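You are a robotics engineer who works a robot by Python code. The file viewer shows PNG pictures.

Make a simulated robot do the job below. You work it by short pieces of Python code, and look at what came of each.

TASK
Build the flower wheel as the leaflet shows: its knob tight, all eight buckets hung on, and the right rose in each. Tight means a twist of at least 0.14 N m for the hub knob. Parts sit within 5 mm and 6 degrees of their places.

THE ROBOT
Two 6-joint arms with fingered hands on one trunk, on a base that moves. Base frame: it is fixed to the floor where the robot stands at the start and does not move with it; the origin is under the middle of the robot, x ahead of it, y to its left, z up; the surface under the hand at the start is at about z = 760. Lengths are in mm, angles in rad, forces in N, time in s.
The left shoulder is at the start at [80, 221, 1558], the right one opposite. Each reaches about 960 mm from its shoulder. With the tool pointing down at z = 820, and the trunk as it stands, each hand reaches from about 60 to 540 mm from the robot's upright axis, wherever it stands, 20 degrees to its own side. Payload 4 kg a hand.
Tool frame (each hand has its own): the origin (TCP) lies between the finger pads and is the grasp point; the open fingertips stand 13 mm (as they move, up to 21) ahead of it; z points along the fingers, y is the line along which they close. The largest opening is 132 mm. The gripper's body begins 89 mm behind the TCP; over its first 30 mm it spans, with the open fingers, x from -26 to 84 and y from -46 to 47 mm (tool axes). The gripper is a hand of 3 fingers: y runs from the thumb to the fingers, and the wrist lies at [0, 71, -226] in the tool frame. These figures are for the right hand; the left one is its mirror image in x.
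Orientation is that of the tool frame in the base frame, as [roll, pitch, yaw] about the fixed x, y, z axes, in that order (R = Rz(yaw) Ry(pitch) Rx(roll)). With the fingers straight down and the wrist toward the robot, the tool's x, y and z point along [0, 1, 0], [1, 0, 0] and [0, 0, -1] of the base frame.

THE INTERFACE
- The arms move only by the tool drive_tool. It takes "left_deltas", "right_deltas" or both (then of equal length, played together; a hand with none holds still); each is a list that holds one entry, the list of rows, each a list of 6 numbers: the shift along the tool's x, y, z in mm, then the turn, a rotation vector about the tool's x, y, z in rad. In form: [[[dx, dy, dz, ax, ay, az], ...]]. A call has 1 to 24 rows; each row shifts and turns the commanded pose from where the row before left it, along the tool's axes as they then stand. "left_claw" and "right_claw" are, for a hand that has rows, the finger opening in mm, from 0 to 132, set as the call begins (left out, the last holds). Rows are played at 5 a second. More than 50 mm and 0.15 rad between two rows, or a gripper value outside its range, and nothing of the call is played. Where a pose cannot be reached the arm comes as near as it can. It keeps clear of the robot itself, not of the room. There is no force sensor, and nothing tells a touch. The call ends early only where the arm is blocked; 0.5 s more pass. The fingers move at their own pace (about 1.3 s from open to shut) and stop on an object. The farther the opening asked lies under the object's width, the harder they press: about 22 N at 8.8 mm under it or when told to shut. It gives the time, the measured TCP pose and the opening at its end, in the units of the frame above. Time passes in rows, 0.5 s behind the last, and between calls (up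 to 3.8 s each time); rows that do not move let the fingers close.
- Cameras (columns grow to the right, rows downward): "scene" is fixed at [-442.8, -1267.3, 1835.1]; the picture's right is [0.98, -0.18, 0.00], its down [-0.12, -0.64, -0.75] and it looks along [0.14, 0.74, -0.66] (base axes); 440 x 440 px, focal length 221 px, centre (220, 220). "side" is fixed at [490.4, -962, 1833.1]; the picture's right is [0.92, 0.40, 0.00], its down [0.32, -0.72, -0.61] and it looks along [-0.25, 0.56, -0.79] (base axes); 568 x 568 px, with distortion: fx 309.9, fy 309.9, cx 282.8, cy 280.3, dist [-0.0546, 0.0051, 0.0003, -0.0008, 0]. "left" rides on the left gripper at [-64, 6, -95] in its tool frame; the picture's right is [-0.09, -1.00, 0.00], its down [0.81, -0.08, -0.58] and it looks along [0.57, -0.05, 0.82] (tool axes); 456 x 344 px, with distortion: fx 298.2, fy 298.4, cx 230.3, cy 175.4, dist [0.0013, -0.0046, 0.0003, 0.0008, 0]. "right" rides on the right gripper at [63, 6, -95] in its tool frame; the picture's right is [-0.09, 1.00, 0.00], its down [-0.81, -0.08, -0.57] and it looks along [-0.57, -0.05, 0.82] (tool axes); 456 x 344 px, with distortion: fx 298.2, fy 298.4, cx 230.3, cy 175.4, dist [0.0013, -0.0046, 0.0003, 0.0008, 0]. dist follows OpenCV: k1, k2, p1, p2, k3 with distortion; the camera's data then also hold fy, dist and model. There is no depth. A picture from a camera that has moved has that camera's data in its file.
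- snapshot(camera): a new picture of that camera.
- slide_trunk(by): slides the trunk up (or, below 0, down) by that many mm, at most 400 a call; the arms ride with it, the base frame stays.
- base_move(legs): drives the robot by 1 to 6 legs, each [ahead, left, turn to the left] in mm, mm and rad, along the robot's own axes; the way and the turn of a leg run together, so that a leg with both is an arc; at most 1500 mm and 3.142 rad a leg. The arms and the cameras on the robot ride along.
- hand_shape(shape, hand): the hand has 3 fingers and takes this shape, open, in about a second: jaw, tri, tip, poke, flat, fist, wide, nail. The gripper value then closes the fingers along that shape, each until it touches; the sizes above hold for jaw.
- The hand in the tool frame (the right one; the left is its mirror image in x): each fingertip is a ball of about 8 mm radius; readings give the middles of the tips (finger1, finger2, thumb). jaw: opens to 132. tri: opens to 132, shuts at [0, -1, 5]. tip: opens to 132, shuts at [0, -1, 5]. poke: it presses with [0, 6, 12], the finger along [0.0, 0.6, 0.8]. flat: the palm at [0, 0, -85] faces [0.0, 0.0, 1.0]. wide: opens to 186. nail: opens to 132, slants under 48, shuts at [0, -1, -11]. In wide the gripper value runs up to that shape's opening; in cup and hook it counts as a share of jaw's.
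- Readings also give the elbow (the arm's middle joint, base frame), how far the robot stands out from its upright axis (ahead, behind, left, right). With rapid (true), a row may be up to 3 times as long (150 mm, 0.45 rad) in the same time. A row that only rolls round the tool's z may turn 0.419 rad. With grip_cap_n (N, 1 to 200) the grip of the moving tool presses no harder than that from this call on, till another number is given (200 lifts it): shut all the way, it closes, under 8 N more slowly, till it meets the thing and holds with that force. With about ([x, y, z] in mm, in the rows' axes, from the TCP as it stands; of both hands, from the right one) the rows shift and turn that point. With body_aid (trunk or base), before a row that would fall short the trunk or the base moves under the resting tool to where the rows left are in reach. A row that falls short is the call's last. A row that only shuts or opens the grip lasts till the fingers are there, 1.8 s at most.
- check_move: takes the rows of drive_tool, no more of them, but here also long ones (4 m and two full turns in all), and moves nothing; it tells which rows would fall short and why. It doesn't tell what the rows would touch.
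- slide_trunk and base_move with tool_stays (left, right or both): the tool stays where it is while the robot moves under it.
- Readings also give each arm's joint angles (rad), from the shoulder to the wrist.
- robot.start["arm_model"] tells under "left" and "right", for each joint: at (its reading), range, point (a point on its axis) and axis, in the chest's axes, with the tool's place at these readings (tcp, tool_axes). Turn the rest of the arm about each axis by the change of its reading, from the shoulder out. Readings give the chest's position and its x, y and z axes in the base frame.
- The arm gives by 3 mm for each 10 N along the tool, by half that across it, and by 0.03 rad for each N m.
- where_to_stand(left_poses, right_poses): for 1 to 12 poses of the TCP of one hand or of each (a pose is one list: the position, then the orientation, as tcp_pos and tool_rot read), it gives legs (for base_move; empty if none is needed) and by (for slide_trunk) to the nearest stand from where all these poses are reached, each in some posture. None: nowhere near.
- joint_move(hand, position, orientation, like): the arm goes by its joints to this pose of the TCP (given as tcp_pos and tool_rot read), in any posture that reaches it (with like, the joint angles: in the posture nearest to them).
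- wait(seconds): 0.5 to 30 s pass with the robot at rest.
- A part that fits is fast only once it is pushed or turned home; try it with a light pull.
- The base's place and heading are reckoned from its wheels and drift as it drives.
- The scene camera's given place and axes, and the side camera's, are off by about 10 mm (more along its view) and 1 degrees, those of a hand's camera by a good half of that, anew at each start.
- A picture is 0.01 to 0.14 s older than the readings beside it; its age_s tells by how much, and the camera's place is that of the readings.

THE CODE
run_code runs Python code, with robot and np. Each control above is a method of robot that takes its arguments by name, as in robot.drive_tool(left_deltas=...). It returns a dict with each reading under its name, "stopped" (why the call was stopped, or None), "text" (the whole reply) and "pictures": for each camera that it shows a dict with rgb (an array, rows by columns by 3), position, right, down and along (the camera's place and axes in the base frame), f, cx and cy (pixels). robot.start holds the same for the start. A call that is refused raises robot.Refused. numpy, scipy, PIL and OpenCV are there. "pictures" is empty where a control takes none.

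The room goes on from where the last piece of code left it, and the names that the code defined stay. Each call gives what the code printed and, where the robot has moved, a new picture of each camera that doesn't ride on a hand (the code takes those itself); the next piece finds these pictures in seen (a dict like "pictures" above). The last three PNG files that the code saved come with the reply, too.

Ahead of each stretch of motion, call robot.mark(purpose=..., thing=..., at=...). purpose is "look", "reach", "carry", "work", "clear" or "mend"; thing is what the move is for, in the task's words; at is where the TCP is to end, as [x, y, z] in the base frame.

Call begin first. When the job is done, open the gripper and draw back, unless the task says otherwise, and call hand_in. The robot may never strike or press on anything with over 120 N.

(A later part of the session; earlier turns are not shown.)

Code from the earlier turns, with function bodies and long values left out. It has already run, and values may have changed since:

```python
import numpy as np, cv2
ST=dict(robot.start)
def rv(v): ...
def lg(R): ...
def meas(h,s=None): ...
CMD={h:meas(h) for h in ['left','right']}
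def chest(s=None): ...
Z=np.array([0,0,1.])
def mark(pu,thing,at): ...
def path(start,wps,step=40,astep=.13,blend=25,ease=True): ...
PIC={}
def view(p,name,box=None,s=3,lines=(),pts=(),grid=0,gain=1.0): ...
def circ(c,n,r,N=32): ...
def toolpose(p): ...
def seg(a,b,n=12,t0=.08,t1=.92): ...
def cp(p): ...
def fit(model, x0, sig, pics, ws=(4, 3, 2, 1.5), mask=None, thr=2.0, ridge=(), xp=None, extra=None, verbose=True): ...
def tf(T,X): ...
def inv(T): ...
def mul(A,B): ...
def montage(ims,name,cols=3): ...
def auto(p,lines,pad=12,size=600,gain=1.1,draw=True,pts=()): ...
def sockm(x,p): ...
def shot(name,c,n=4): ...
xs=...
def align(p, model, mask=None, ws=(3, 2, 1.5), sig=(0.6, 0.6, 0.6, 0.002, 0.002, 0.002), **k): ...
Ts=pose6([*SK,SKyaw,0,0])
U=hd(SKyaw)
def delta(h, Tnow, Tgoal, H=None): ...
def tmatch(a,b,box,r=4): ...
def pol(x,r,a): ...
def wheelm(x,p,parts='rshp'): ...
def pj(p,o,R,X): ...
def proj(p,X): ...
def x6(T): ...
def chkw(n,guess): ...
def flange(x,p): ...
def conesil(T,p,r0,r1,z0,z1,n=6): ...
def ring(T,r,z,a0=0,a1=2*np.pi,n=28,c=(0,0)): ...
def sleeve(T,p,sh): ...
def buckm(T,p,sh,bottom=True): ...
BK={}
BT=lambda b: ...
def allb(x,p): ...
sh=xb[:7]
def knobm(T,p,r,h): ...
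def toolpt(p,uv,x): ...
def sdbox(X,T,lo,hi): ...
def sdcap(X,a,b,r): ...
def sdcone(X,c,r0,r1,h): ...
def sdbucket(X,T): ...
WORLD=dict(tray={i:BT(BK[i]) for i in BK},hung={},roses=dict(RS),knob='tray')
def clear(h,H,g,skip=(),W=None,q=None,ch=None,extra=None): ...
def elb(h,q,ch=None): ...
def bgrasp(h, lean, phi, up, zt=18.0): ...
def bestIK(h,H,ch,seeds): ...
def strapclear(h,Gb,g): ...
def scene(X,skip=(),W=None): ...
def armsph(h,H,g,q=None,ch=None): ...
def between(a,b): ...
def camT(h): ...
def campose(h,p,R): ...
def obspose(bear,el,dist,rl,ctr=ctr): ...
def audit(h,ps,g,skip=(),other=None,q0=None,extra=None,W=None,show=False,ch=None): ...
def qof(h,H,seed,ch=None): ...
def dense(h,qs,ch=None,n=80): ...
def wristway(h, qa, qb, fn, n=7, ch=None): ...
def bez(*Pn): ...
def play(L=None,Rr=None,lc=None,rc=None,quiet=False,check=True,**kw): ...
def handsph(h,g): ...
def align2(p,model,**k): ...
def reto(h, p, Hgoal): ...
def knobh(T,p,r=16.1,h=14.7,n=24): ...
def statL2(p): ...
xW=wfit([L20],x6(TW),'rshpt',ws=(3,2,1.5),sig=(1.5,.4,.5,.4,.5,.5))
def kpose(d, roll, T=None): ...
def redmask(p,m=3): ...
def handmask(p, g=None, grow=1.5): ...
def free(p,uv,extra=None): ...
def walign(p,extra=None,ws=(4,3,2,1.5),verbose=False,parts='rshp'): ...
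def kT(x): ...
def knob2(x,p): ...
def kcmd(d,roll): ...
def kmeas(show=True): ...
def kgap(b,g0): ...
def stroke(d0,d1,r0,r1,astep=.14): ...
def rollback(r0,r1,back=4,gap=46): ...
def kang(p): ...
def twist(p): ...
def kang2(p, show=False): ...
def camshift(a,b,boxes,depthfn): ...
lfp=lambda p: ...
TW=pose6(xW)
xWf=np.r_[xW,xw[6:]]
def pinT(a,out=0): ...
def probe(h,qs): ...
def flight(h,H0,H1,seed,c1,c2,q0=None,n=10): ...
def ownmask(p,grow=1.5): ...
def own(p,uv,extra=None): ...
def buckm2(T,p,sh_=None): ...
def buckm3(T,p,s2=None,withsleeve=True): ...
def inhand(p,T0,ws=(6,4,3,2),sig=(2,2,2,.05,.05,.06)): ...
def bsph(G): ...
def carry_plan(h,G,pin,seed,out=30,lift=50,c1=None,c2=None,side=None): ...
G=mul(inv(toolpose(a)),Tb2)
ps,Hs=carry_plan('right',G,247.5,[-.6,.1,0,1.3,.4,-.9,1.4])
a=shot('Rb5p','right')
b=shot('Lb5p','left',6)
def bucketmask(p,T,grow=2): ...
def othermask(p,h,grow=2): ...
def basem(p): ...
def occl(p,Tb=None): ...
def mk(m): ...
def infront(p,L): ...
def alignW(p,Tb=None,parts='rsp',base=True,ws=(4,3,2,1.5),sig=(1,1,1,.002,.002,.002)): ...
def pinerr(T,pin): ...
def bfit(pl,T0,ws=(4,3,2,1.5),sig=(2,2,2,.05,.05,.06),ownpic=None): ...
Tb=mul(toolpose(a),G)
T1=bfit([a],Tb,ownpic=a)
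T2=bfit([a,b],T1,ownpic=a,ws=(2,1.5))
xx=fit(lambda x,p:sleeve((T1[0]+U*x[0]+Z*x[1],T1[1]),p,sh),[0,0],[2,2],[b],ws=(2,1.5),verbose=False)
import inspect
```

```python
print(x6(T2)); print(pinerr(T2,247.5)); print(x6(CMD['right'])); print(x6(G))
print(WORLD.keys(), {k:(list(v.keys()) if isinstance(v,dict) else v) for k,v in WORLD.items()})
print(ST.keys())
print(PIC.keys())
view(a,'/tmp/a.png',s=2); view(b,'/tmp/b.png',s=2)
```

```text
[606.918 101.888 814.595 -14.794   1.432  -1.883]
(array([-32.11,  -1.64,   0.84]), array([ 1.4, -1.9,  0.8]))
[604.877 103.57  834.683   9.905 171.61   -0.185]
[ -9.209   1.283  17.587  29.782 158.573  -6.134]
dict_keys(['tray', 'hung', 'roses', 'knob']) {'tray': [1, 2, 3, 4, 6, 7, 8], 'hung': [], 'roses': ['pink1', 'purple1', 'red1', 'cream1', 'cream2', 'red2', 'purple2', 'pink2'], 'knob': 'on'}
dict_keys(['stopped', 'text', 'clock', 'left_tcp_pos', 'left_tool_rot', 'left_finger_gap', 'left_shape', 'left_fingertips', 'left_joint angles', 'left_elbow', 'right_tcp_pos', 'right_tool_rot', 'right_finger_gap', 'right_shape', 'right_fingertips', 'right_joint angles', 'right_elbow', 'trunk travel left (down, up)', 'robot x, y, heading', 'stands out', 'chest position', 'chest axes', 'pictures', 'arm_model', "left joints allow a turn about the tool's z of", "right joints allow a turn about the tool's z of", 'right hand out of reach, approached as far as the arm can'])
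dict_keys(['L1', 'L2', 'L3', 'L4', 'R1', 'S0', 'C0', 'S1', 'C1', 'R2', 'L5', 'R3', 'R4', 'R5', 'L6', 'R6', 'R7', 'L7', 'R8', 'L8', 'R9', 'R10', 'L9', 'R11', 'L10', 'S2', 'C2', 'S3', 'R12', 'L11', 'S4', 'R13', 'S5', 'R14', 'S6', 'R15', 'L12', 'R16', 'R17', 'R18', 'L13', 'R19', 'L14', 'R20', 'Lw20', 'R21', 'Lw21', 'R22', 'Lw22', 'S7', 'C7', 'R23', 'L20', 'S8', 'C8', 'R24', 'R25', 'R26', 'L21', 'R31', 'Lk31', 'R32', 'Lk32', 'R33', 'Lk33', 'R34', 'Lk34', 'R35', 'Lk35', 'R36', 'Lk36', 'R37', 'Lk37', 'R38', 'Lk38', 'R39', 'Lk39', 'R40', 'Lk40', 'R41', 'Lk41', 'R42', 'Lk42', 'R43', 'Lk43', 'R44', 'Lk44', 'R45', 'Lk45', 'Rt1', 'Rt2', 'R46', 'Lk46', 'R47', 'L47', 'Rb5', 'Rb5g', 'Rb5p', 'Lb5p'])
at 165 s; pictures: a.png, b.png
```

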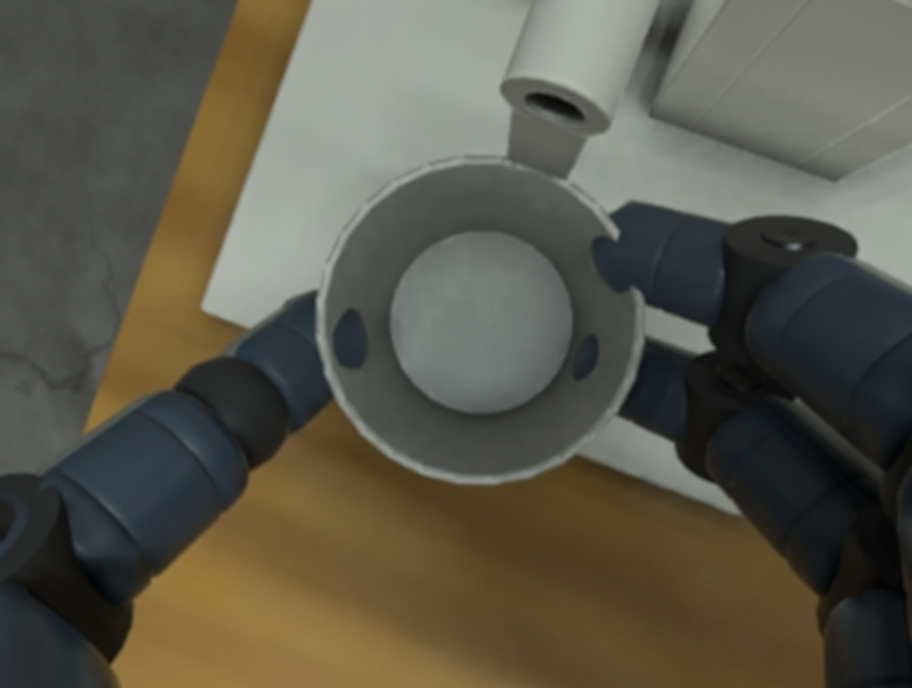

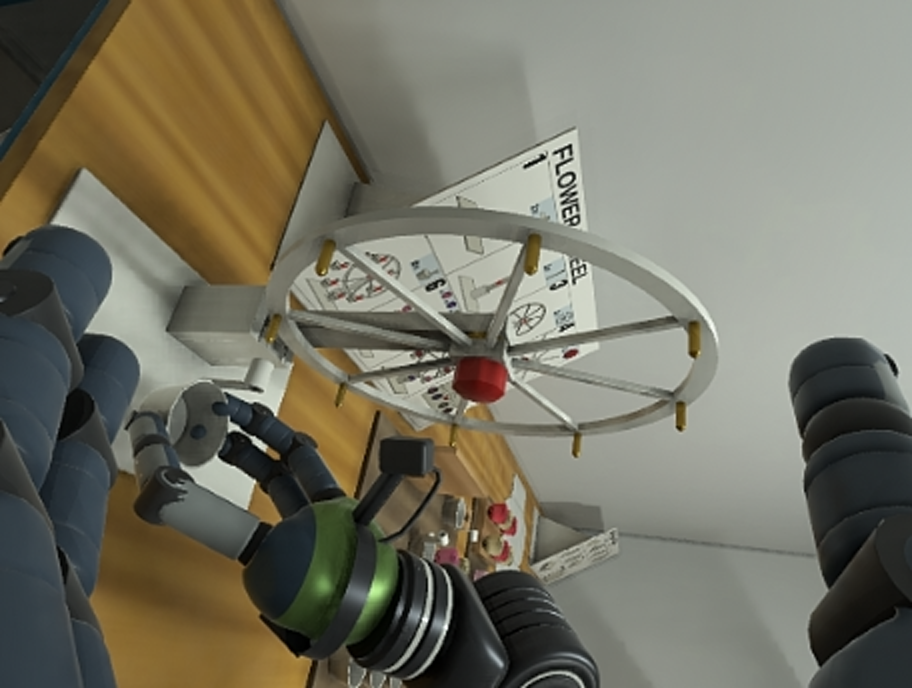

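```python
Hc=delta('right',T2,pinT(247.5,19.5))
mark('carry','bucket',Hc[0])
ps=path(CMD['right'],[Hc],step=7)+[Hc]
play(Rr=ps)
a=shot('Rb5q','right'); b=shot('Lb5q','left')
Tb=mul(toolpose(a),G)
alignW(a,Tb); alignW(b,Tb)
Tb=mul(toolpose(a),G)
T1=bfit([a],Tb,ownpic=a); T2=bfit([a,b],T1,ownpic=a)
print(pinerr(Tb,247.5),pinerr(T1,247.5),pinerr(T2,247.5))
L=buckm3(T2,b); 
pinl=lambda ang:[np.array([tf(TW,pol(-3,129.9,ang)),tf(TW,pol(-21,129.9,ang))])]
i1=auto(b,sleeve(T2,b,sh)+pinl(247.5),pad=15); i2=auto(b,sleeve(T2,b,sh)+pinl(247.5),pad=15,draw=False)
i3=view(a,None,s=1.3,lines=buckm3(T2,a)+pinl(247.5))
montage([i1,i2,i3],'/tmp/m.png')
```

```text
right t 166.2 pos [616.6 102.8 835.4] err [0.333 1.017 0.265] rot err [-0.     0.    -0.003] gap 40.7 q [-0.506  0.29   0.     1.328  0.585 -0.963  1.538]
Rb5q cam-tool minus cmd [1.  0.7 0.8] [ 3.2  0.  -1. ]
Lb5q cam-tool minus cmd [-0.8  0.   0.1] [ 0.8 -6.2 -2.3]
 align Rb5q [-1.24 -1.98 -0.12] [ 0.2 -0.2 -1.4] sd [0.32 0.32 0.27] n 57
 align Lb5q [-0.76 -0.69 -0.1 ] [-0.8  1.1  0.5] sd [0.34 0.22 0.27] n 384
(array([-17.23,   0.13,  -0.5 ]), array([-1.3,  1.9, -0.9])) (array([-18.44,  -0.08,   0.68]), array([ 0.2, -0.2,  0.1])) (array([-18.32,  -0.19,   0.24]), array([-0.1, -0. , -0.5]))
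at 166 s; pictures: scene, side, m.png
```

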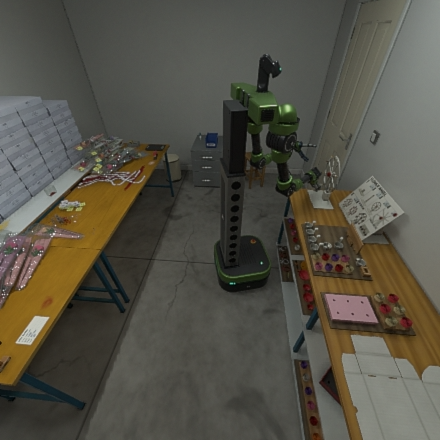

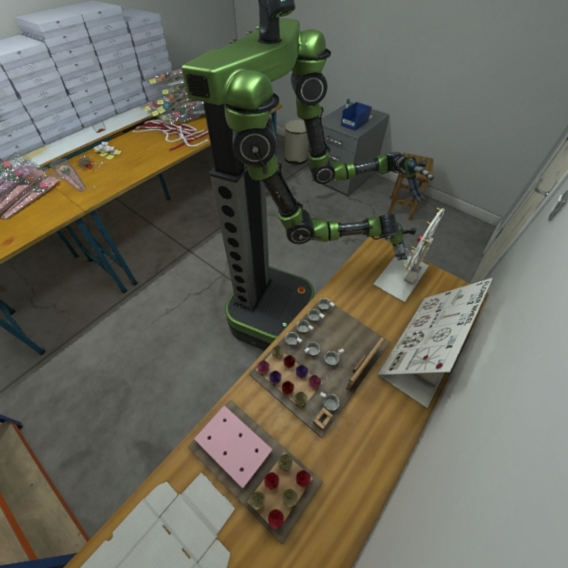

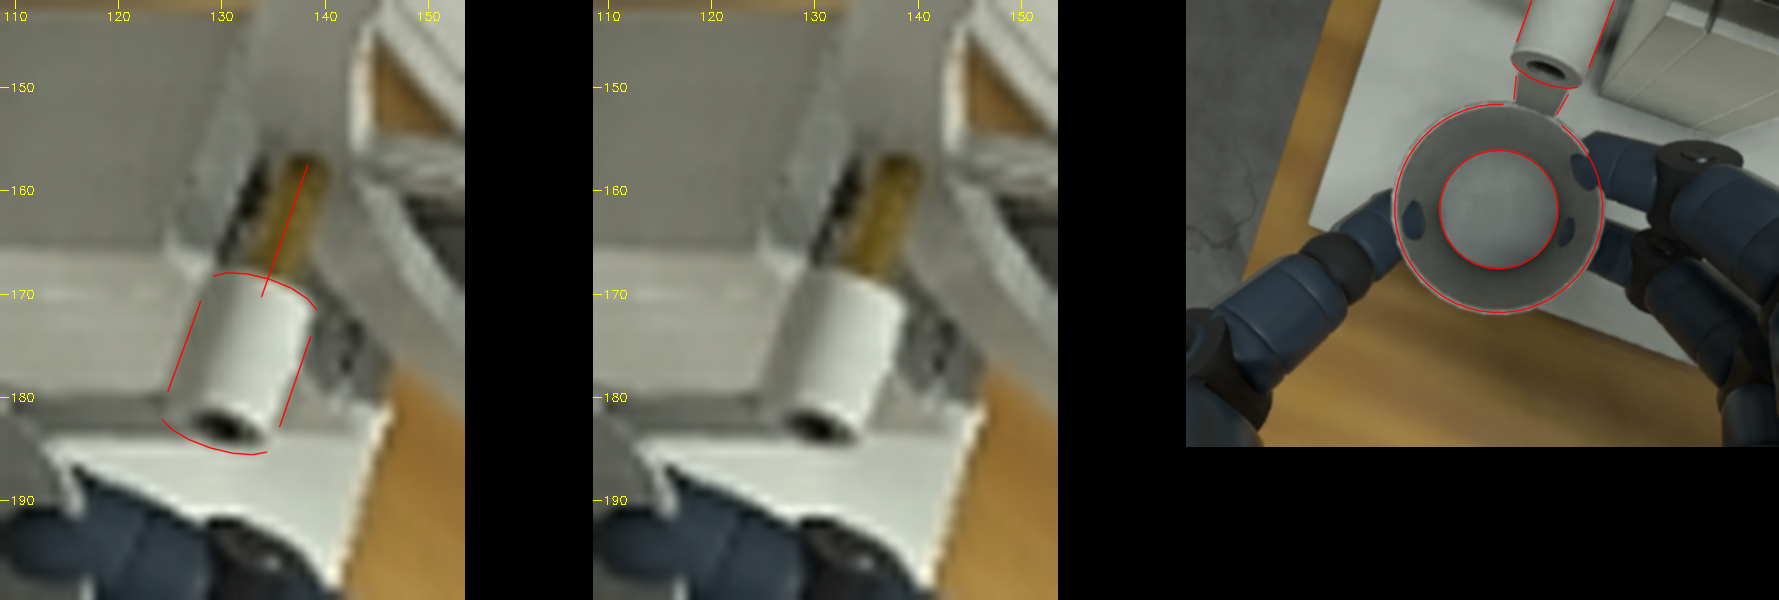

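```python
G=mul(inv(toolpose(a)),T2); a0,b0=a,b
Hc=delta('right',T2,pinT(247.5,10))
Hc=(Hc[0],CMD['right'][1]) if False else Hc
mark('work','bucket',Hc[0])
ps=path(CMD['right'],[Hc],step=3,ease=False)+[Hc]
play(Rr=ps)
a=shot('Rb5r','right'); b=shot('Lb5r','left')
def wshift(b0,b):
    # shift of the wheel parts between two observer pictures (px)
    out=[]
    for ang in (112.5,157.5,22.5):
        uv=proj(b0,tf(TW,pol(-10,129.9,ang))); out.append(np.round(tmatch(b0,b,[int(uv[0]-14),int(uv[1]-14),int(uv[0]+14),int(uv[1]+14)]),2))
    return out
print(wshift(b0,b))
Tb=mul(toolpose(a),G)
alignW(a,Tb); alignW(b,Tb)
Tb=mul(toolpose(a),G)
T1=bfit([a],Tb,ownpic=a); T2=bfit([a,b],T1,ownpic=a)
print(pinerr(Tb,247.5),pinerr(T1,247.5),pinerr(T2,247.5))
print('in hand shift', tmatch(a0,a,[170,90,310,230]), tmatch(a0,a,[245,25,310,75]))
i1=auto(b,sleeve(T2,b,sh)+pinl(247.5),pad=15); i2=auto(b,sleeve(T2,b,sh)+pinl(247.5),pad=15,draw=False)
i3=view(a,None,s=1.3,lines=buckm3(T2,a)+pinl(247.5))
montage([i1,i2,i3],'/tmp/m.png')
```

```text
right t 167.5 pos [623.7 100.4 835.2] err [-0.539  0.931  0.328] rot err [-0.001 -0.    -0.002] gap 40.7 q [-0.494  0.311  0.     1.3    0.6   -0.969  1.51 ]
Rb5r cam-tool minus cmd [ 1.4  0.2 -0.6] [-1.6  0.2 -2.6]
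Lb5r cam-tool minus cmd [-0.8  0.1 -0. ] [ 0.7 -6.2 -2.2]
[array([ 0.16, -0.27,  0.98]), array([ 0.3 , -0.84,  0.95]), array([-0.03,  0.68,  0.95])]
 align Rb5r [-0.95 -0.99  1.75] [0.5 0.2 0.1] sd [0.28 0.31 0.19] n 56
 align Lb5r [-2.06 -1.4  -0.18] [-1.   1.8  4.2] sd [0.37 0.24 0.27] n 383
(array([-9.62,  0.8 ,  0.53]), array([-0.3, -0. , -0. ])) (array([-10.35,   0.73,   1.54]), array([ 0.1, -1. ,  0.2])) (array([-10.34,   0.58,   1.1 ]), array([-0.2, -1. , -0.5]))
in hand shift [-0.357  0.036  0.99 ] [-0.918  2.42   0.979]
at 167 s; pictures: scene, side, m.png
```

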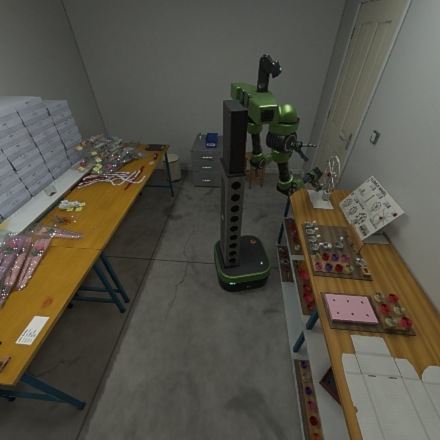

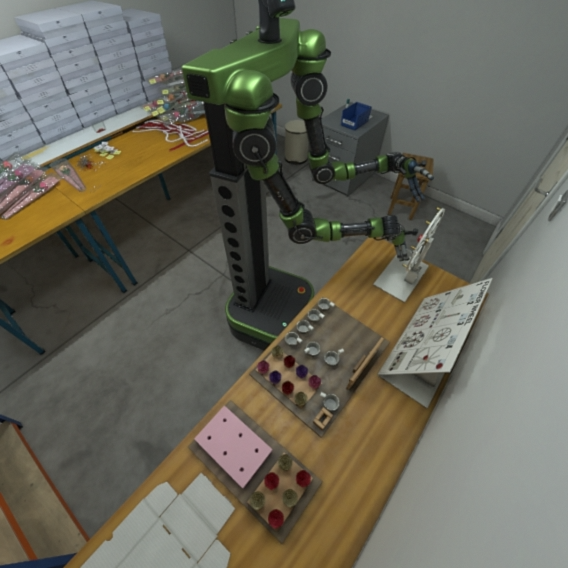

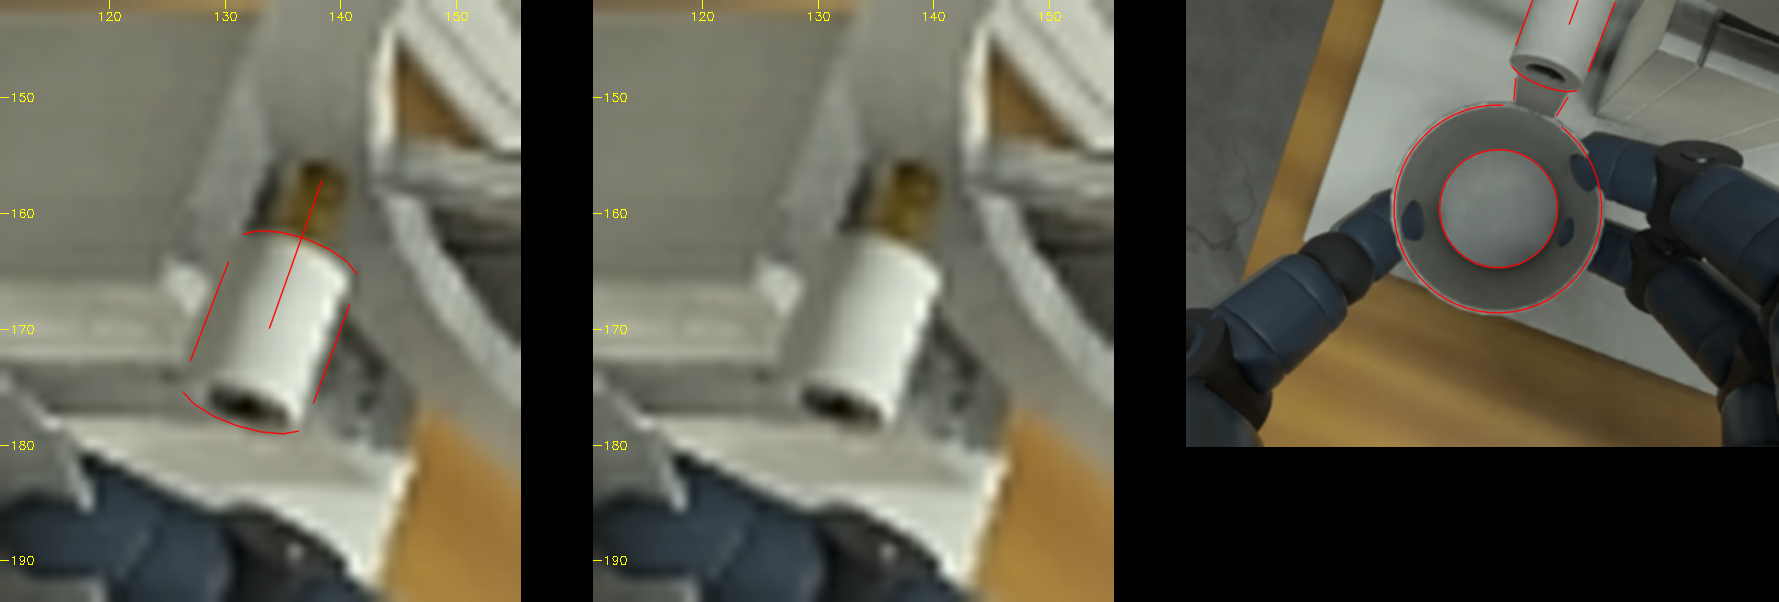

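```python
UW=rv([0,0,np.radians(xW[3])])[:,0]; VW=np.cross(Z,UW)
Hc=(CMD['right'][0]+UW*10.5-Z*.3,CMD['right'][1])
mark('work','bucket',Hc[0])
ps=path(CMD['right'],[Hc],step=3,ease=False)+[Hc]
play(Rr=ps)
a=shot('Rb5s','right'); b=shot('Lb5s','left')
print(wshift(b0,b))
Tb=mul(toolpose(a),G)
alignW(a,Tb); alignW(b,Tb)
Tb=mul(toolpose(a),G)
T1=bfit([a],Tb,ownpic=a); T2=bfit([a,b],T1,ownpic=a)
print(pinerr(Tb,247.5),pinerr(T1,247.5),pinerr(T2,247.5))
print('in hand shift', tmatch(a0,a,[170,90,310,230]), tmatch(a0,a,[245,25,310,75],r=12))
i1=auto(b,sleeve(T2,b,sh)+pinl(247.5),pad=15); i2=auto(b,sleeve(T2,b,sh)+pinl(247.5),pad=15,draw=False)
i3=view(a,None,s=1.3,lines=buckm3(T2,a)+pinl(247.5))
montage([i1,i2,i3],'/tmp/m.png')
```

```text
right t 169.1 pos [633.6  97.6 835.1] err [-0.753  0.949  0.528] rot err [-0.002  0.002 -0.004] gap 40.7 q [-0.48   0.332  0.     1.271  0.613 -0.969  1.491]
Rb5s cam-tool minus cmd [1.5 0.3 0.3] [-1.5  1.   1.3]
Lb5s cam-tool minus cmd [-0.8  0.1 -0. ] [ 0.7 -6.  -2.3]
[array([ 0.24, -0.35,  0.97]), array([ 0.38, -0.89,  0.94]), array([-0.03,  0.7 ,  0.95])]
 align Rb5s [-1.77 -1.15  1.53] [ 0.4  0.9 -1.6] sd [0.28 0.33 0.29] n 61
 align Lb5s [-2.25 -1.43 -0.32] [-1.2  2.3  4.9] sd [0.37 0.24 0.28] n 367
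(array([0.25, 0.68, 0.85]), array([-0.3,  0. ,  0.1])) (array([-0.33,  0.61,  1.63]), array([ 0.2, -0.8,  0.4])) (array([-0.57,  0.02,  1.41]), array([-0.5, -1. , -1.2]))
in hand shift [-0.444 -0.097  0.947] [-0.788  2.773  0.901]
at 169 s; pictures: scene, side, m.png
```

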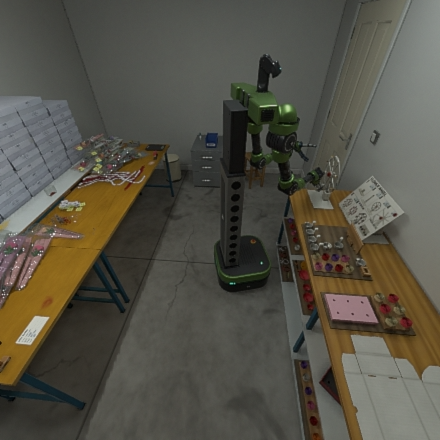

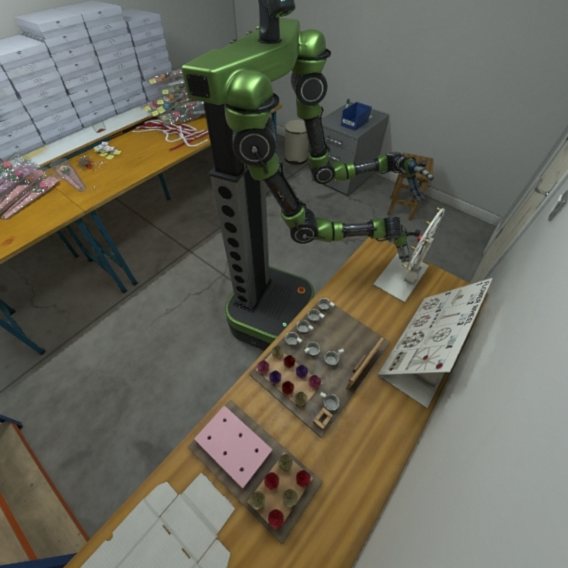

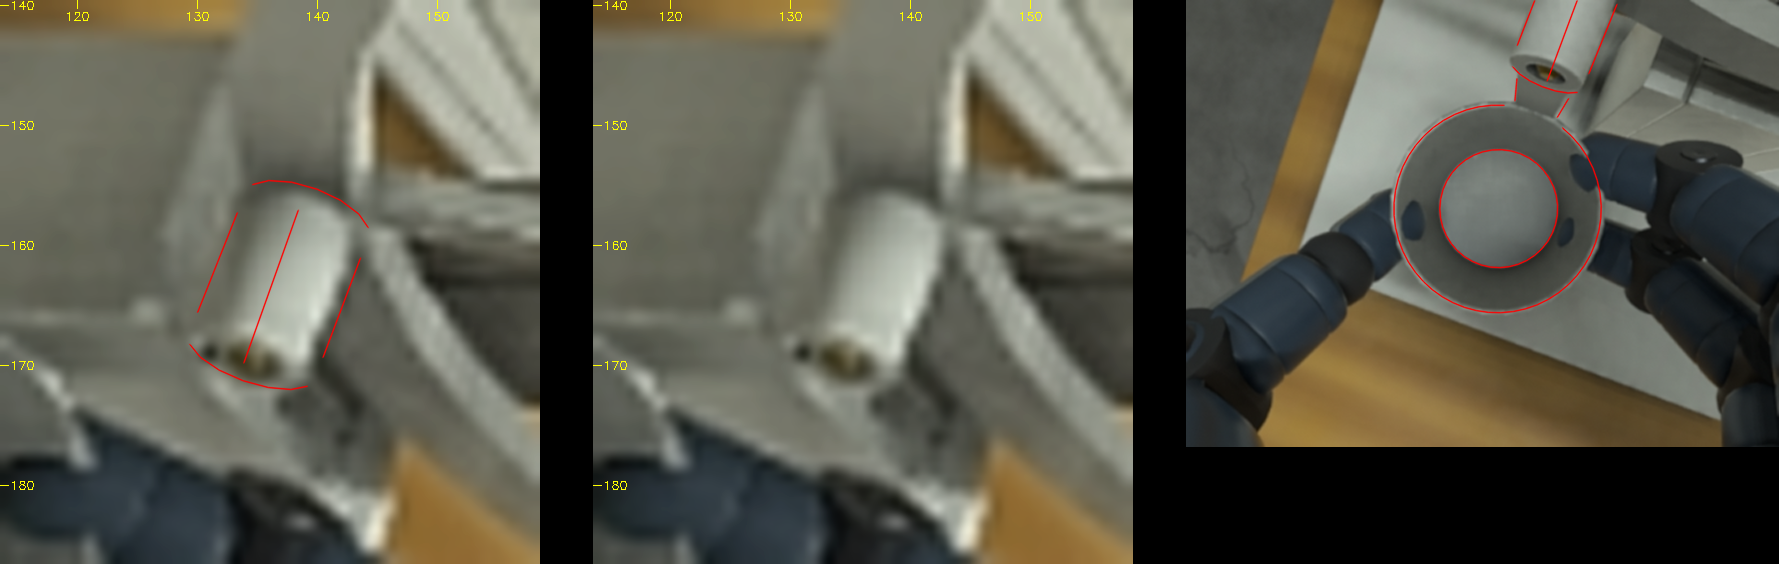

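```python
a1,b1=a,b
Hc=(CMD['right'][0]+UW*1.8-Z*.3,CMD['right'][1])
mark('work','bucket',Hc[0])
play(Rr=[Hc,Hc])
a=shot('Rb5t','right'); b=shot('Lb5t','left')
print(wshift(b1,b))
print('in hand shift', tmatch(a1,a,[170,90,310,230]), tmatch(a1,a,[245,25,310,75],r=12))
print('sleeve in obs', tmatch(b1,b,[130,158,143,173]), 'socket', tmatch(b1,b,[80,135,110,170]))
Tb=mul(toolpose(a),G)
alignW(a,Tb); alignW(b,Tb)
Tb=mul(toolpose(a),G)
T1=bfit([a],Tb,ownpic=a); T2=bfit([a,b],T1,ownpic=a)
print(pinerr(Tb,247.5),pinerr(T1,247.5),pinerr(T2,247.5))
i1=view(b1,None,(115,140,160,185),12); i2=view(b,None,(115,140,160,185),12)
i3=view(a1,None,(220,0,380,110),4);i4=view(a,None,(220,0,380,110),4)
montage([i1,i2,i3,i4],'/tmp/m.png',2)
```

```text
right t 169.7 pos [635.5  97.7 834.6] err [-0.587  1.532  0.328] rot err [-0.002  0.002 -0.004] gap 40.7 q [-0.476  0.337  0.     1.262  0.614 -0.969  1.485]
Rb5t cam-tool minus cmd [1.  1.5 1.2] [-1.   0.  -0.3]
Lb5t cam-tool minus cmd [-0.8  0.1 -0. ] [ 0.7 -6.1 -2.2]
[array([ 0.05, -0.3 ,  0.98]), array([-0.13, -0.45,  0.96]), array([ 0.08, -0.05,  0.99])]
in hand shift [-0.013 -0.043  0.998] [-0.041  1.241  0.977]
sleeve in obs [ 0.773 -1.713  0.912] socket [-0.143 -0.583  0.895]
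 align Rb5t [-1.11 -1.5  -0.24] [ 0.   0.3 -0.6] sd [0.31 0.36 0.24] n 57
 align Lb5t [-2.62 -1.59 -0.14] [-0.5  1.   4.9] sd [0.4  0.26 0.29] n 368
(array([ 2.  ,  1.4 , -0.26]), array([-0.2, -0. ,  0.1])) (array([1.3 , 1.49, 0.79]), array([ 0.5, -1.1,  0.9])) (array([1.17, 1.41, 0.9 ]), array([ 0.5, -1.3,  0.7]))
at 170 s; pictures: scene, side, m.png
```

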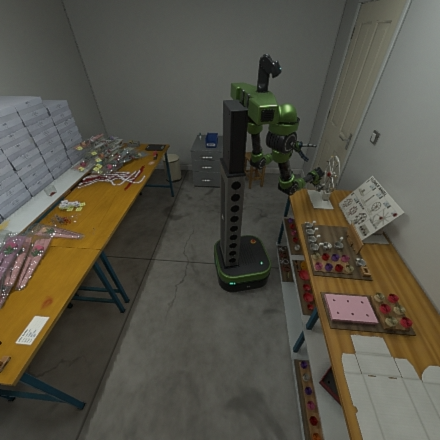

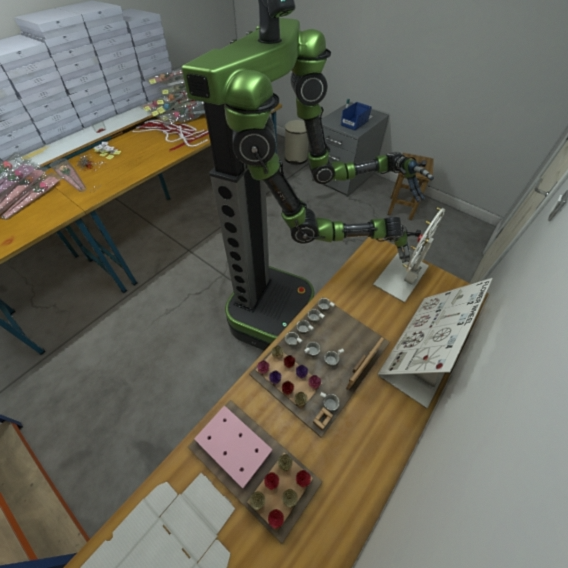

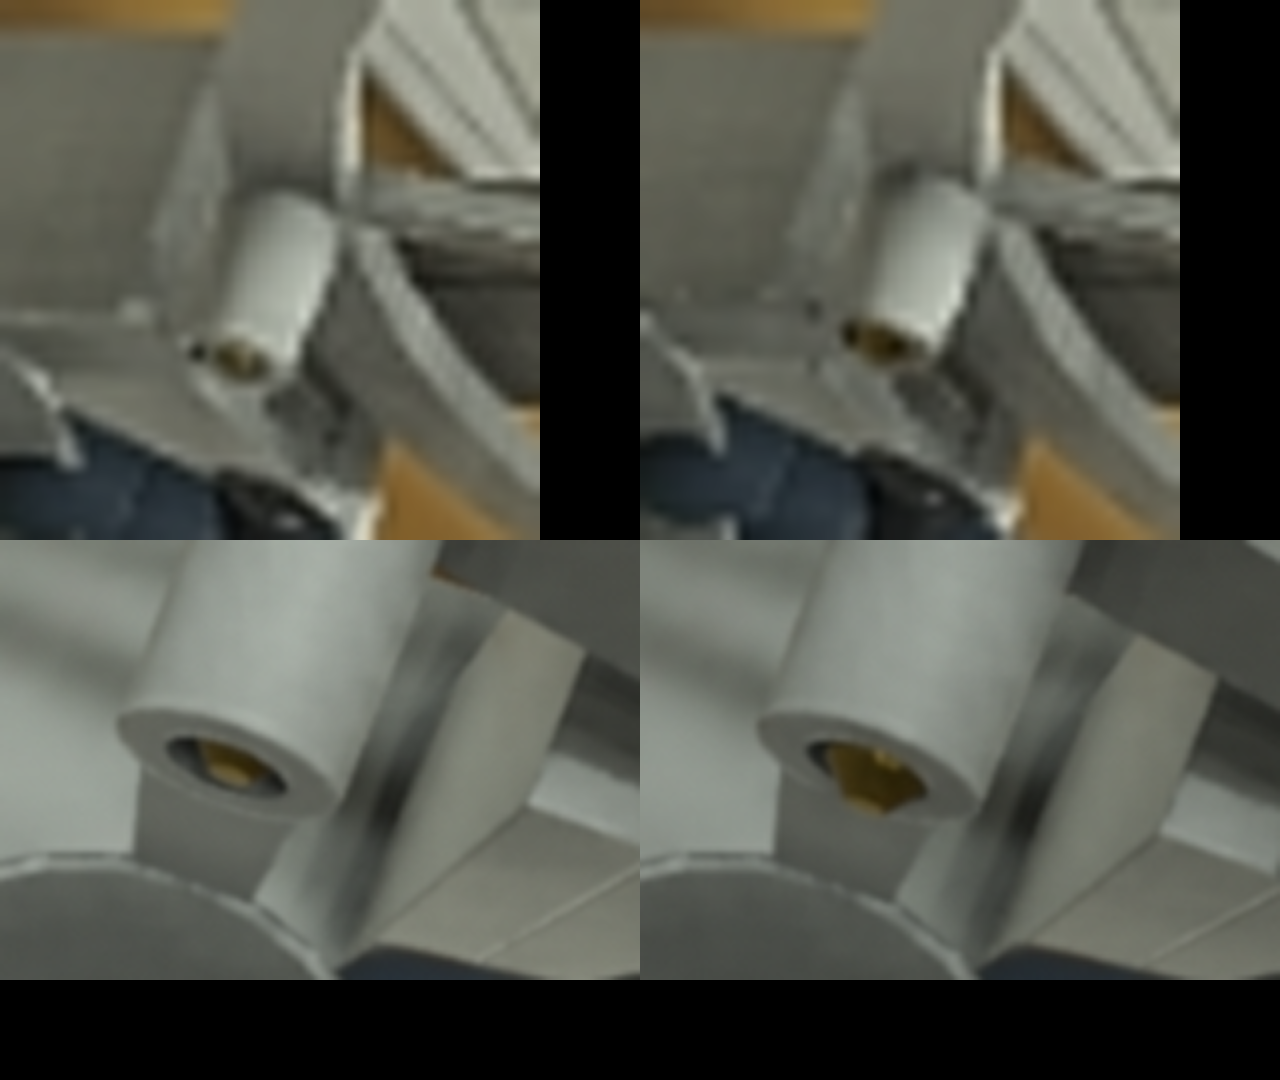

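```python
for nm,box in (('base corner',[28,78,55,110]),('socket',[80,138,105,170]),('rim low',[140,115,165,140]),('rim top',[340,140,362,200]),('knob',[222,175,258,205]),('leaflet',[262,62,300,100])):
    print(nm,[tmatch(b0,x,box).round(2) for x in (PIC['Lb5r'],b1,b)])
montage([view(x,None,(20,70,170,200),5) for x in (b0,b1,b)],'/tmp/m.png',3)
```

```text
base corner [array([0.09, 0.06, 1.  ]), array([0.12, 0.03, 1.  ]), array([0.09, 0.05, 0.99])]
socket [array([0.02, 0.01, 0.99]), array([-0.14, -0.05,  0.92]), array([-0.22, -0.17,  0.85])]
rim low [array([ 0.23, -1.  ,  0.93]), array([ 0.72, -1.87,  0.92]), array([ 0.63, -2.36,  0.91])]
rim top [array([ 0.2 , -0.31,  0.98]), array([ 0.29, -0.45,  0.97]), array([ 0.05, -0.81,  0.98])]
knob [array([ 0.03, -0.08,  0.99]), array([ 0.1 , -0.12,  0.98]), array([ 0.2 , -0.34,  0.95])]
leaflet [array([0.04, 0.03, 1.  ]), array([0.06, 0.04, 1.  ]), array([0.06, 0.05, 0.99])]
at 170 s; pictures: none, as the robot has not moved
```

```python
ims=[]
for ang in (157.5,202.5,112.5,247.5):
    L=[np.array([tf(TW,pol(-u,129.9,ang))+Z*4,tf(TW,pol(-u,129.9,ang))+Z*7]) for u in (3,8,13,18,23)]+[np.array([tf(TW,pol(-u,129.9,ang))-Z*4,tf(TW,pol(-u,129.9,ang))-Z*7]) for u in (3,8,13,18,23)]
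    ims.append(auto(b,L,pad=8,size=500))
montage(ims,'/tmp/m.png',4)
print(sh)
```

```text
[24.919 29.143 17.897 55.46  24.817 41.777  6.413]
at 170 s; pictures: m.png
```

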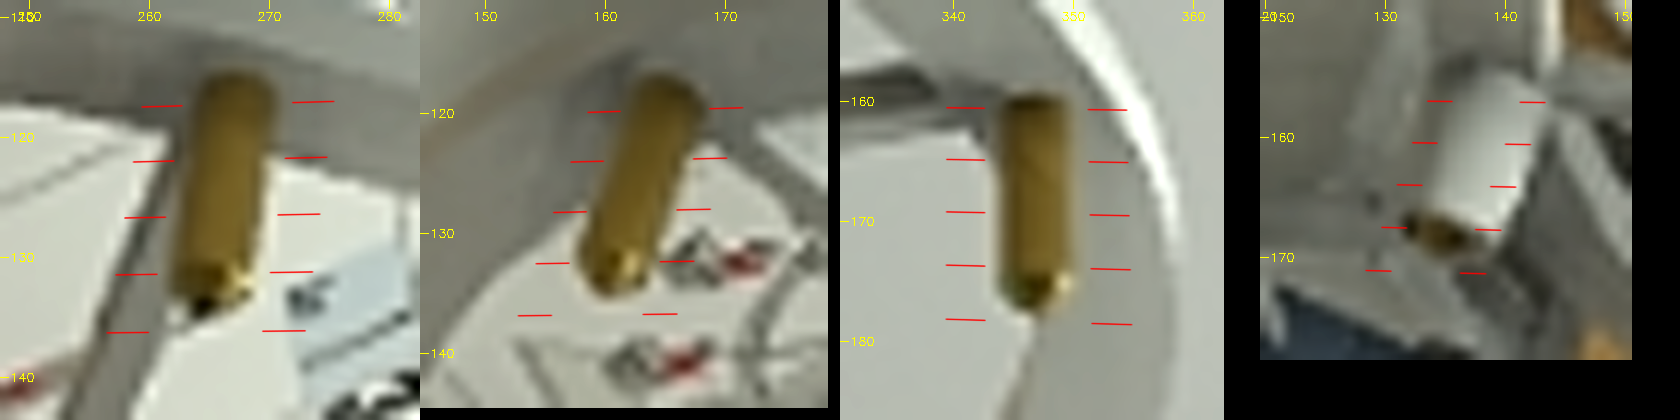

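```python
a2,b2=a,b; Hhome=CMD['right']
Hc=(CMD['right'][0]-UW*3.0,CMD['right'][1])
mark('work','bucket',Hc[0])
play(Rr=[Hc,Hc])
a=shot('Rb5u','right'); b=shot('Lb5u','left')
print(wshift(b2,b))
print('in hand shift', tmatch(a2,a,[170,90,310,230]), tmatch(a2,a,[245,25,310,75],r=12))
print('sleeve in obs', tmatch(b2,b,[130,158,143,173]))
i1=view(b2,None,(115,140,160,185),12); i2=view(b,None,(115,140,160,185),12)
i3=view(a2,None,(220,0,380,110),4);i4=view(a,None,(220,0,380,110),4)
montage([i1,i2,i3,i4],'/tmp/m.png',2)
```

```text
right t 170.4 pos [632.5  98.6 836.2] err [-0.697  1.627  1.928] rot err [-0.001 -0.    -0.002] gap 40.7 q [-0.483  0.328  0.     1.276  0.609 -0.969  1.496]
Rb5u cam-tool minus cmd [-0.5  0.9  1.9] [-1.3 -0.9 -2.6]
Lb5u cam-tool minus cmd [-0.9  0.  -0. ] [ 0.7 -6.1 -2.3]
[array([0.13, 0.14, 0.98]), array([0.71, 1.29, 0.91]), array([-0.48, -0.75,  0.94])]
in hand shift [0.05  0.007 0.992] [ 0.328 -1.401  0.979]
sleeve in obs [-1.032  2.573  0.912]
at 170 s; pictures: scene, side, m.png
```

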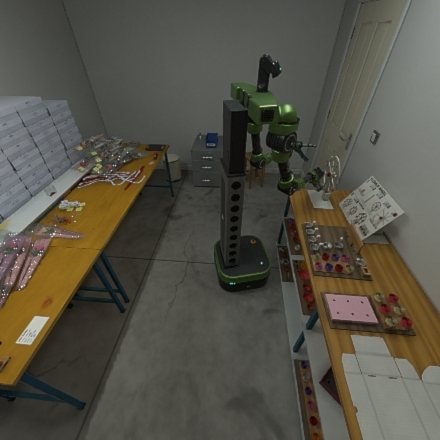

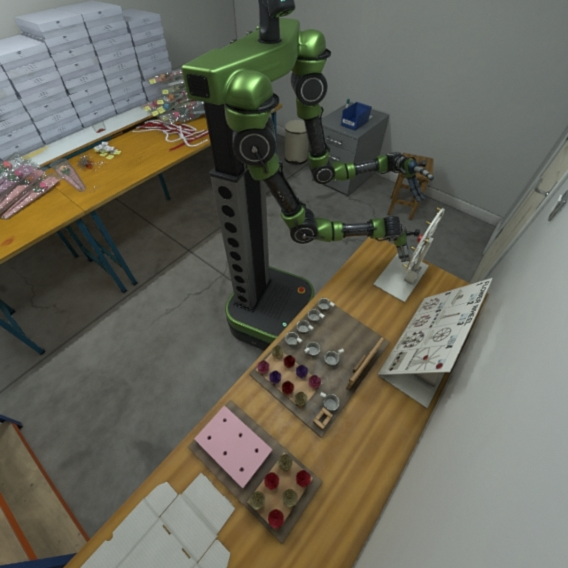

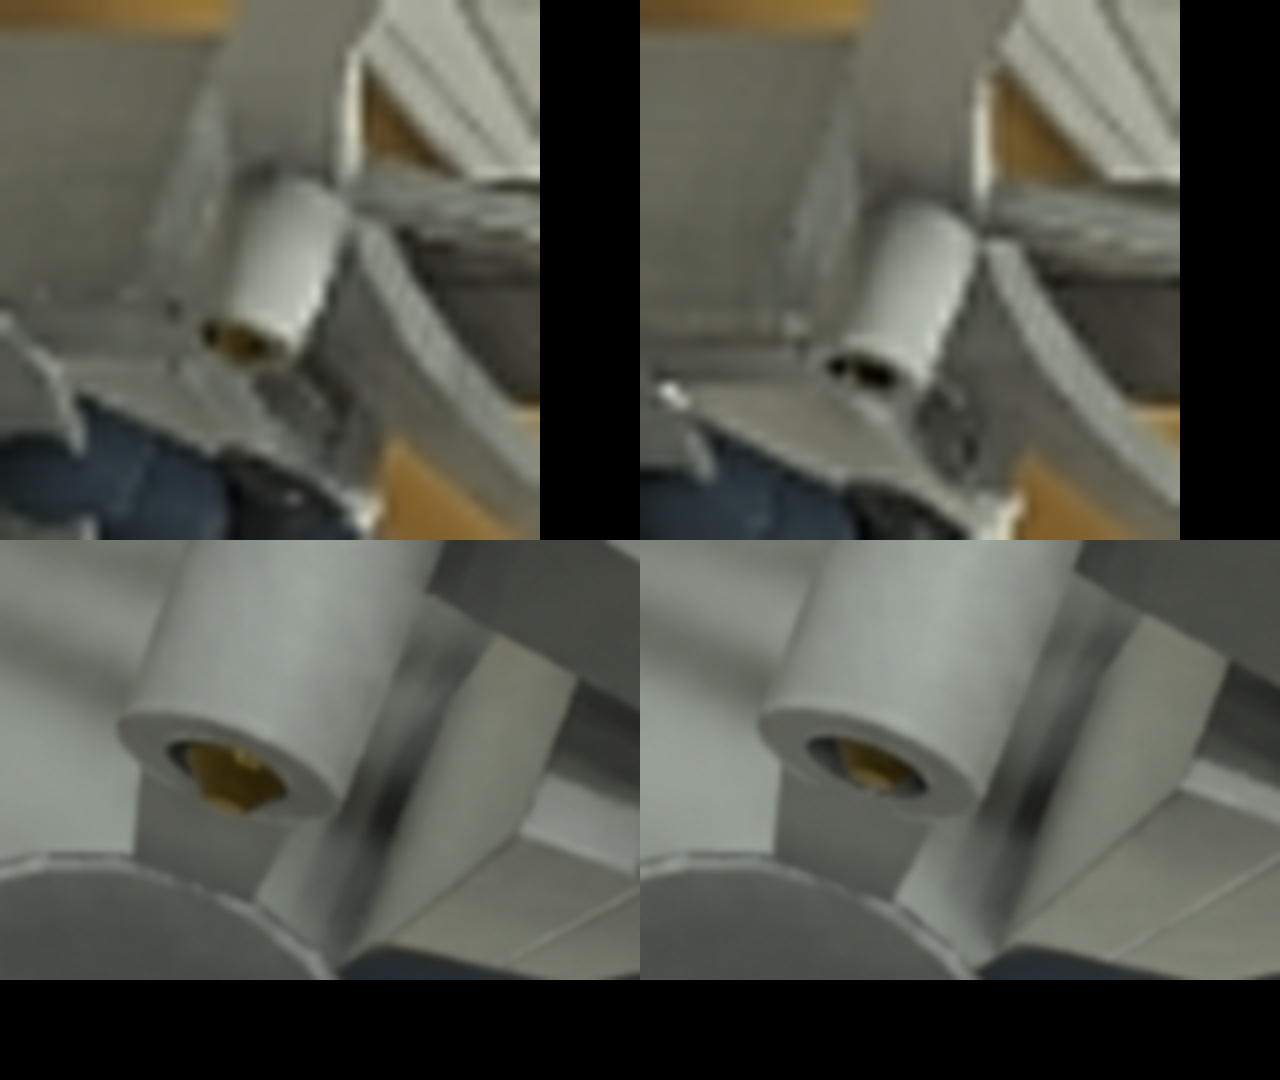

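```python
Hc=(Hhome[0]+UW*1.8-Z*.3-VW*.4,Hhome[1])
mark('work','bucket',Hc[0])
play(Rr=path(CMD['right'],[Hc],step=2.5,ease=False)+[Hc])
a=shot('Rb5v','right'); b=shot('Lb5v','left')
print(wshift(b2,b), 'base',tmatch(b0,b,[28,78,55,110]))
print('in hand shift', tmatch(a2,a,[170,90,310,230]), tmatch(a2,a,[245,25,310,75],r=12))
print('sleeve in obs', tmatch(b2,b,[130,158,143,173]))
i1=view(b2,None,(115,140,160,185),12); i2=view(b,None,(115,140,160,185),12)
i3=view(a2,None,(220,0,380,110),4);i4=view(a,None,(220,0,380,110),4)
montage([i1,i2,i3,i4],'/tmp/m.png',2)
```

```text
right t 171.2 pos [637.   96.9 833.6] err [-0.714  1.601 -0.372] rot err [-0.002  0.002 -0.004] gap 40.7 q [-0.475  0.339  0.     1.257  0.618 -0.969  1.48 ]
Rb5v cam-tool minus cmd [ 0.7 -0.5  0.8] [-2.   0.8 -1.3]
Lb5v cam-tool minus cmd [-0.8  0.2 -0. ] [ 0.7 -6.1 -2.2]
[array([-0.1 , -0.77,  0.99]), array([ 0.01, -0.88,  0.96]), array([0.2 , 0.1 , 0.98])] base [0.14  0.087 0.989]
in hand shift [-0.224 -0.006  0.995] [-0.759  2.18   0.987]
sleeve in obs [0.201 0.041 0.944]
at 171 s; pictures: scene, side, m.png
```

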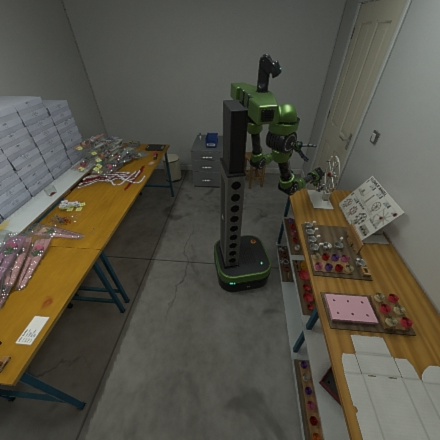

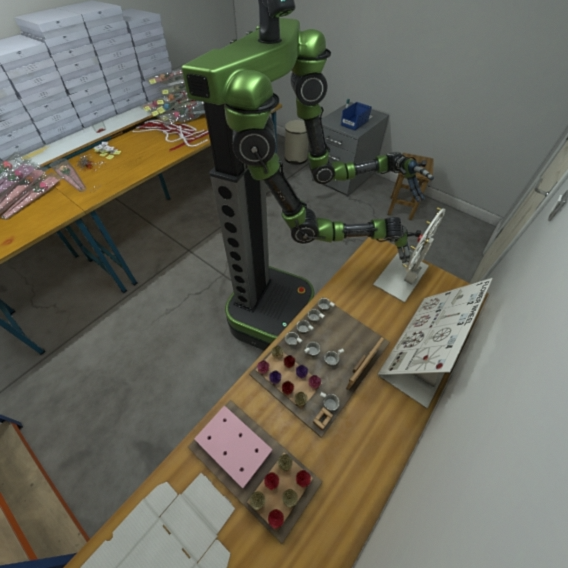

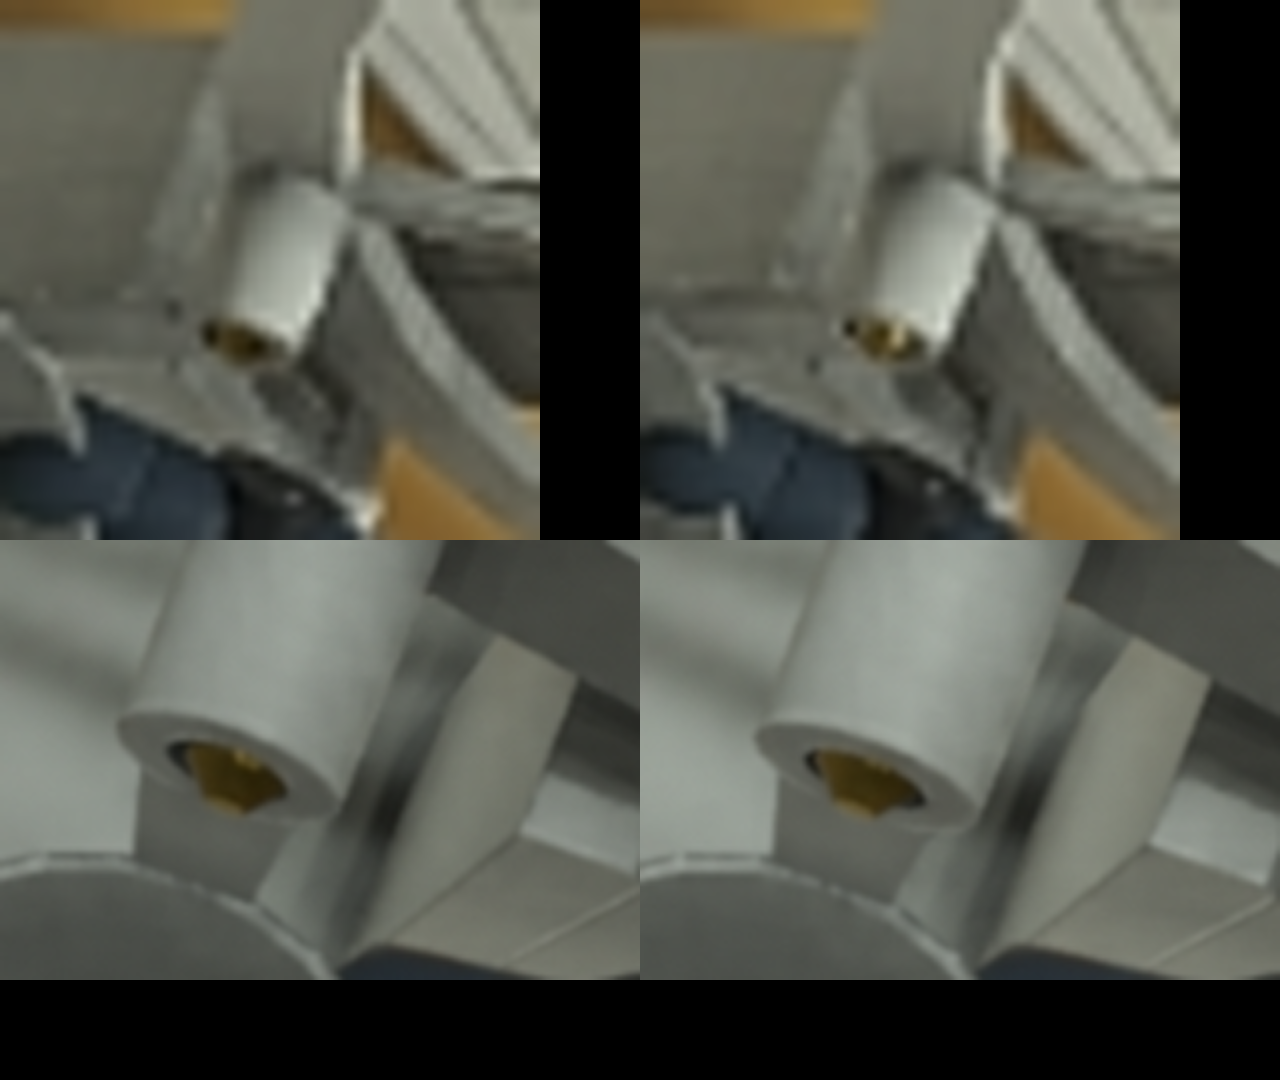

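```python
WORLD['hung']={247.5:pinT(247.5)} if not isinstance(WORLD['hung'],dict) else {**WORLD['hung'],247.5:pinT(247.5)}
h='right'; H0=CMD[h]
for g in (50,56,62,68):
    print(g,[ (lambda c:(round(c[0],1),c[1]))(clear(h,(H0[0]-H0[1][:,2]*d,H0[1]),g)) for d in (0,5,10,15,20,30,45)])
Gb=bgrasp('right',28,39.5,1,18); Tb=BT(BK[8]); Tb=(Tb[0]+Z*2,Tb[1]); Hg=mul(Tb,Gb); Hp=(Hg[0]-Hg[1][:,2]*48,Hg[1])
seed8=[0.57,0.7,0,0.45,-0.85,-0.7,-2.35]
print(qof(h,Hg,seed8),qof(h,Hp,seed8),Hp[0])
```

```text
50 [(np.float64(3.4), 'h247.5'), (np.float64(1.4), 'h247.5'), (np.float64(-0.2), 'h247.5'), (np.float64(0.7), 'h247.5'), (np.float64(0.8), 'h247.5'), (np.float64(6.2), 'h247.5'), (np.float64(17.3), 'h247.5')]
56 [(np.float64(5.7), 'socket'), (np.float64(4.2), 'h247.5'), (np.float64(2.6), 'h247.5'), (np.float64(3.2), 'h247.5'), (np.float64(3.6), 'h247.5'), (np.float64(8.5), 'h247.5'), (np.float64(18.9), 'h247.5')]
62 [(np.float64(4.4), 'socket'), (np.float64(6.9), 'h247.5'), (np.float64(5.4), 'h247.5'), (np.float64(5.9), 'h247.5'), (np.float64(6.5), 'h247.5'), (np.float64(10.8), 'h247.5'), (np.float64(19.1), 'knob')]
68 [(np.float64(3.2), 'socket'), (np.float64(6.7), 'socket'), (np.float64(8.3), 'h247.5'), (np.float64(8.6), 'h247.5'), (np.float64(9.3), 'h247.5'), (np.float64(13.2), 'h247.5'), (np.float64(19.1), 'knob')]
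[ 0.528  0.616  0.     0.69  -0.827 -0.918 -2.522] [ 0.492  0.597  0.     0.852 -0.768 -1.044 -2.615] [ 544.649 -611.859  833.355]
at 171 s; pictures: none, as the robot has not moved
```

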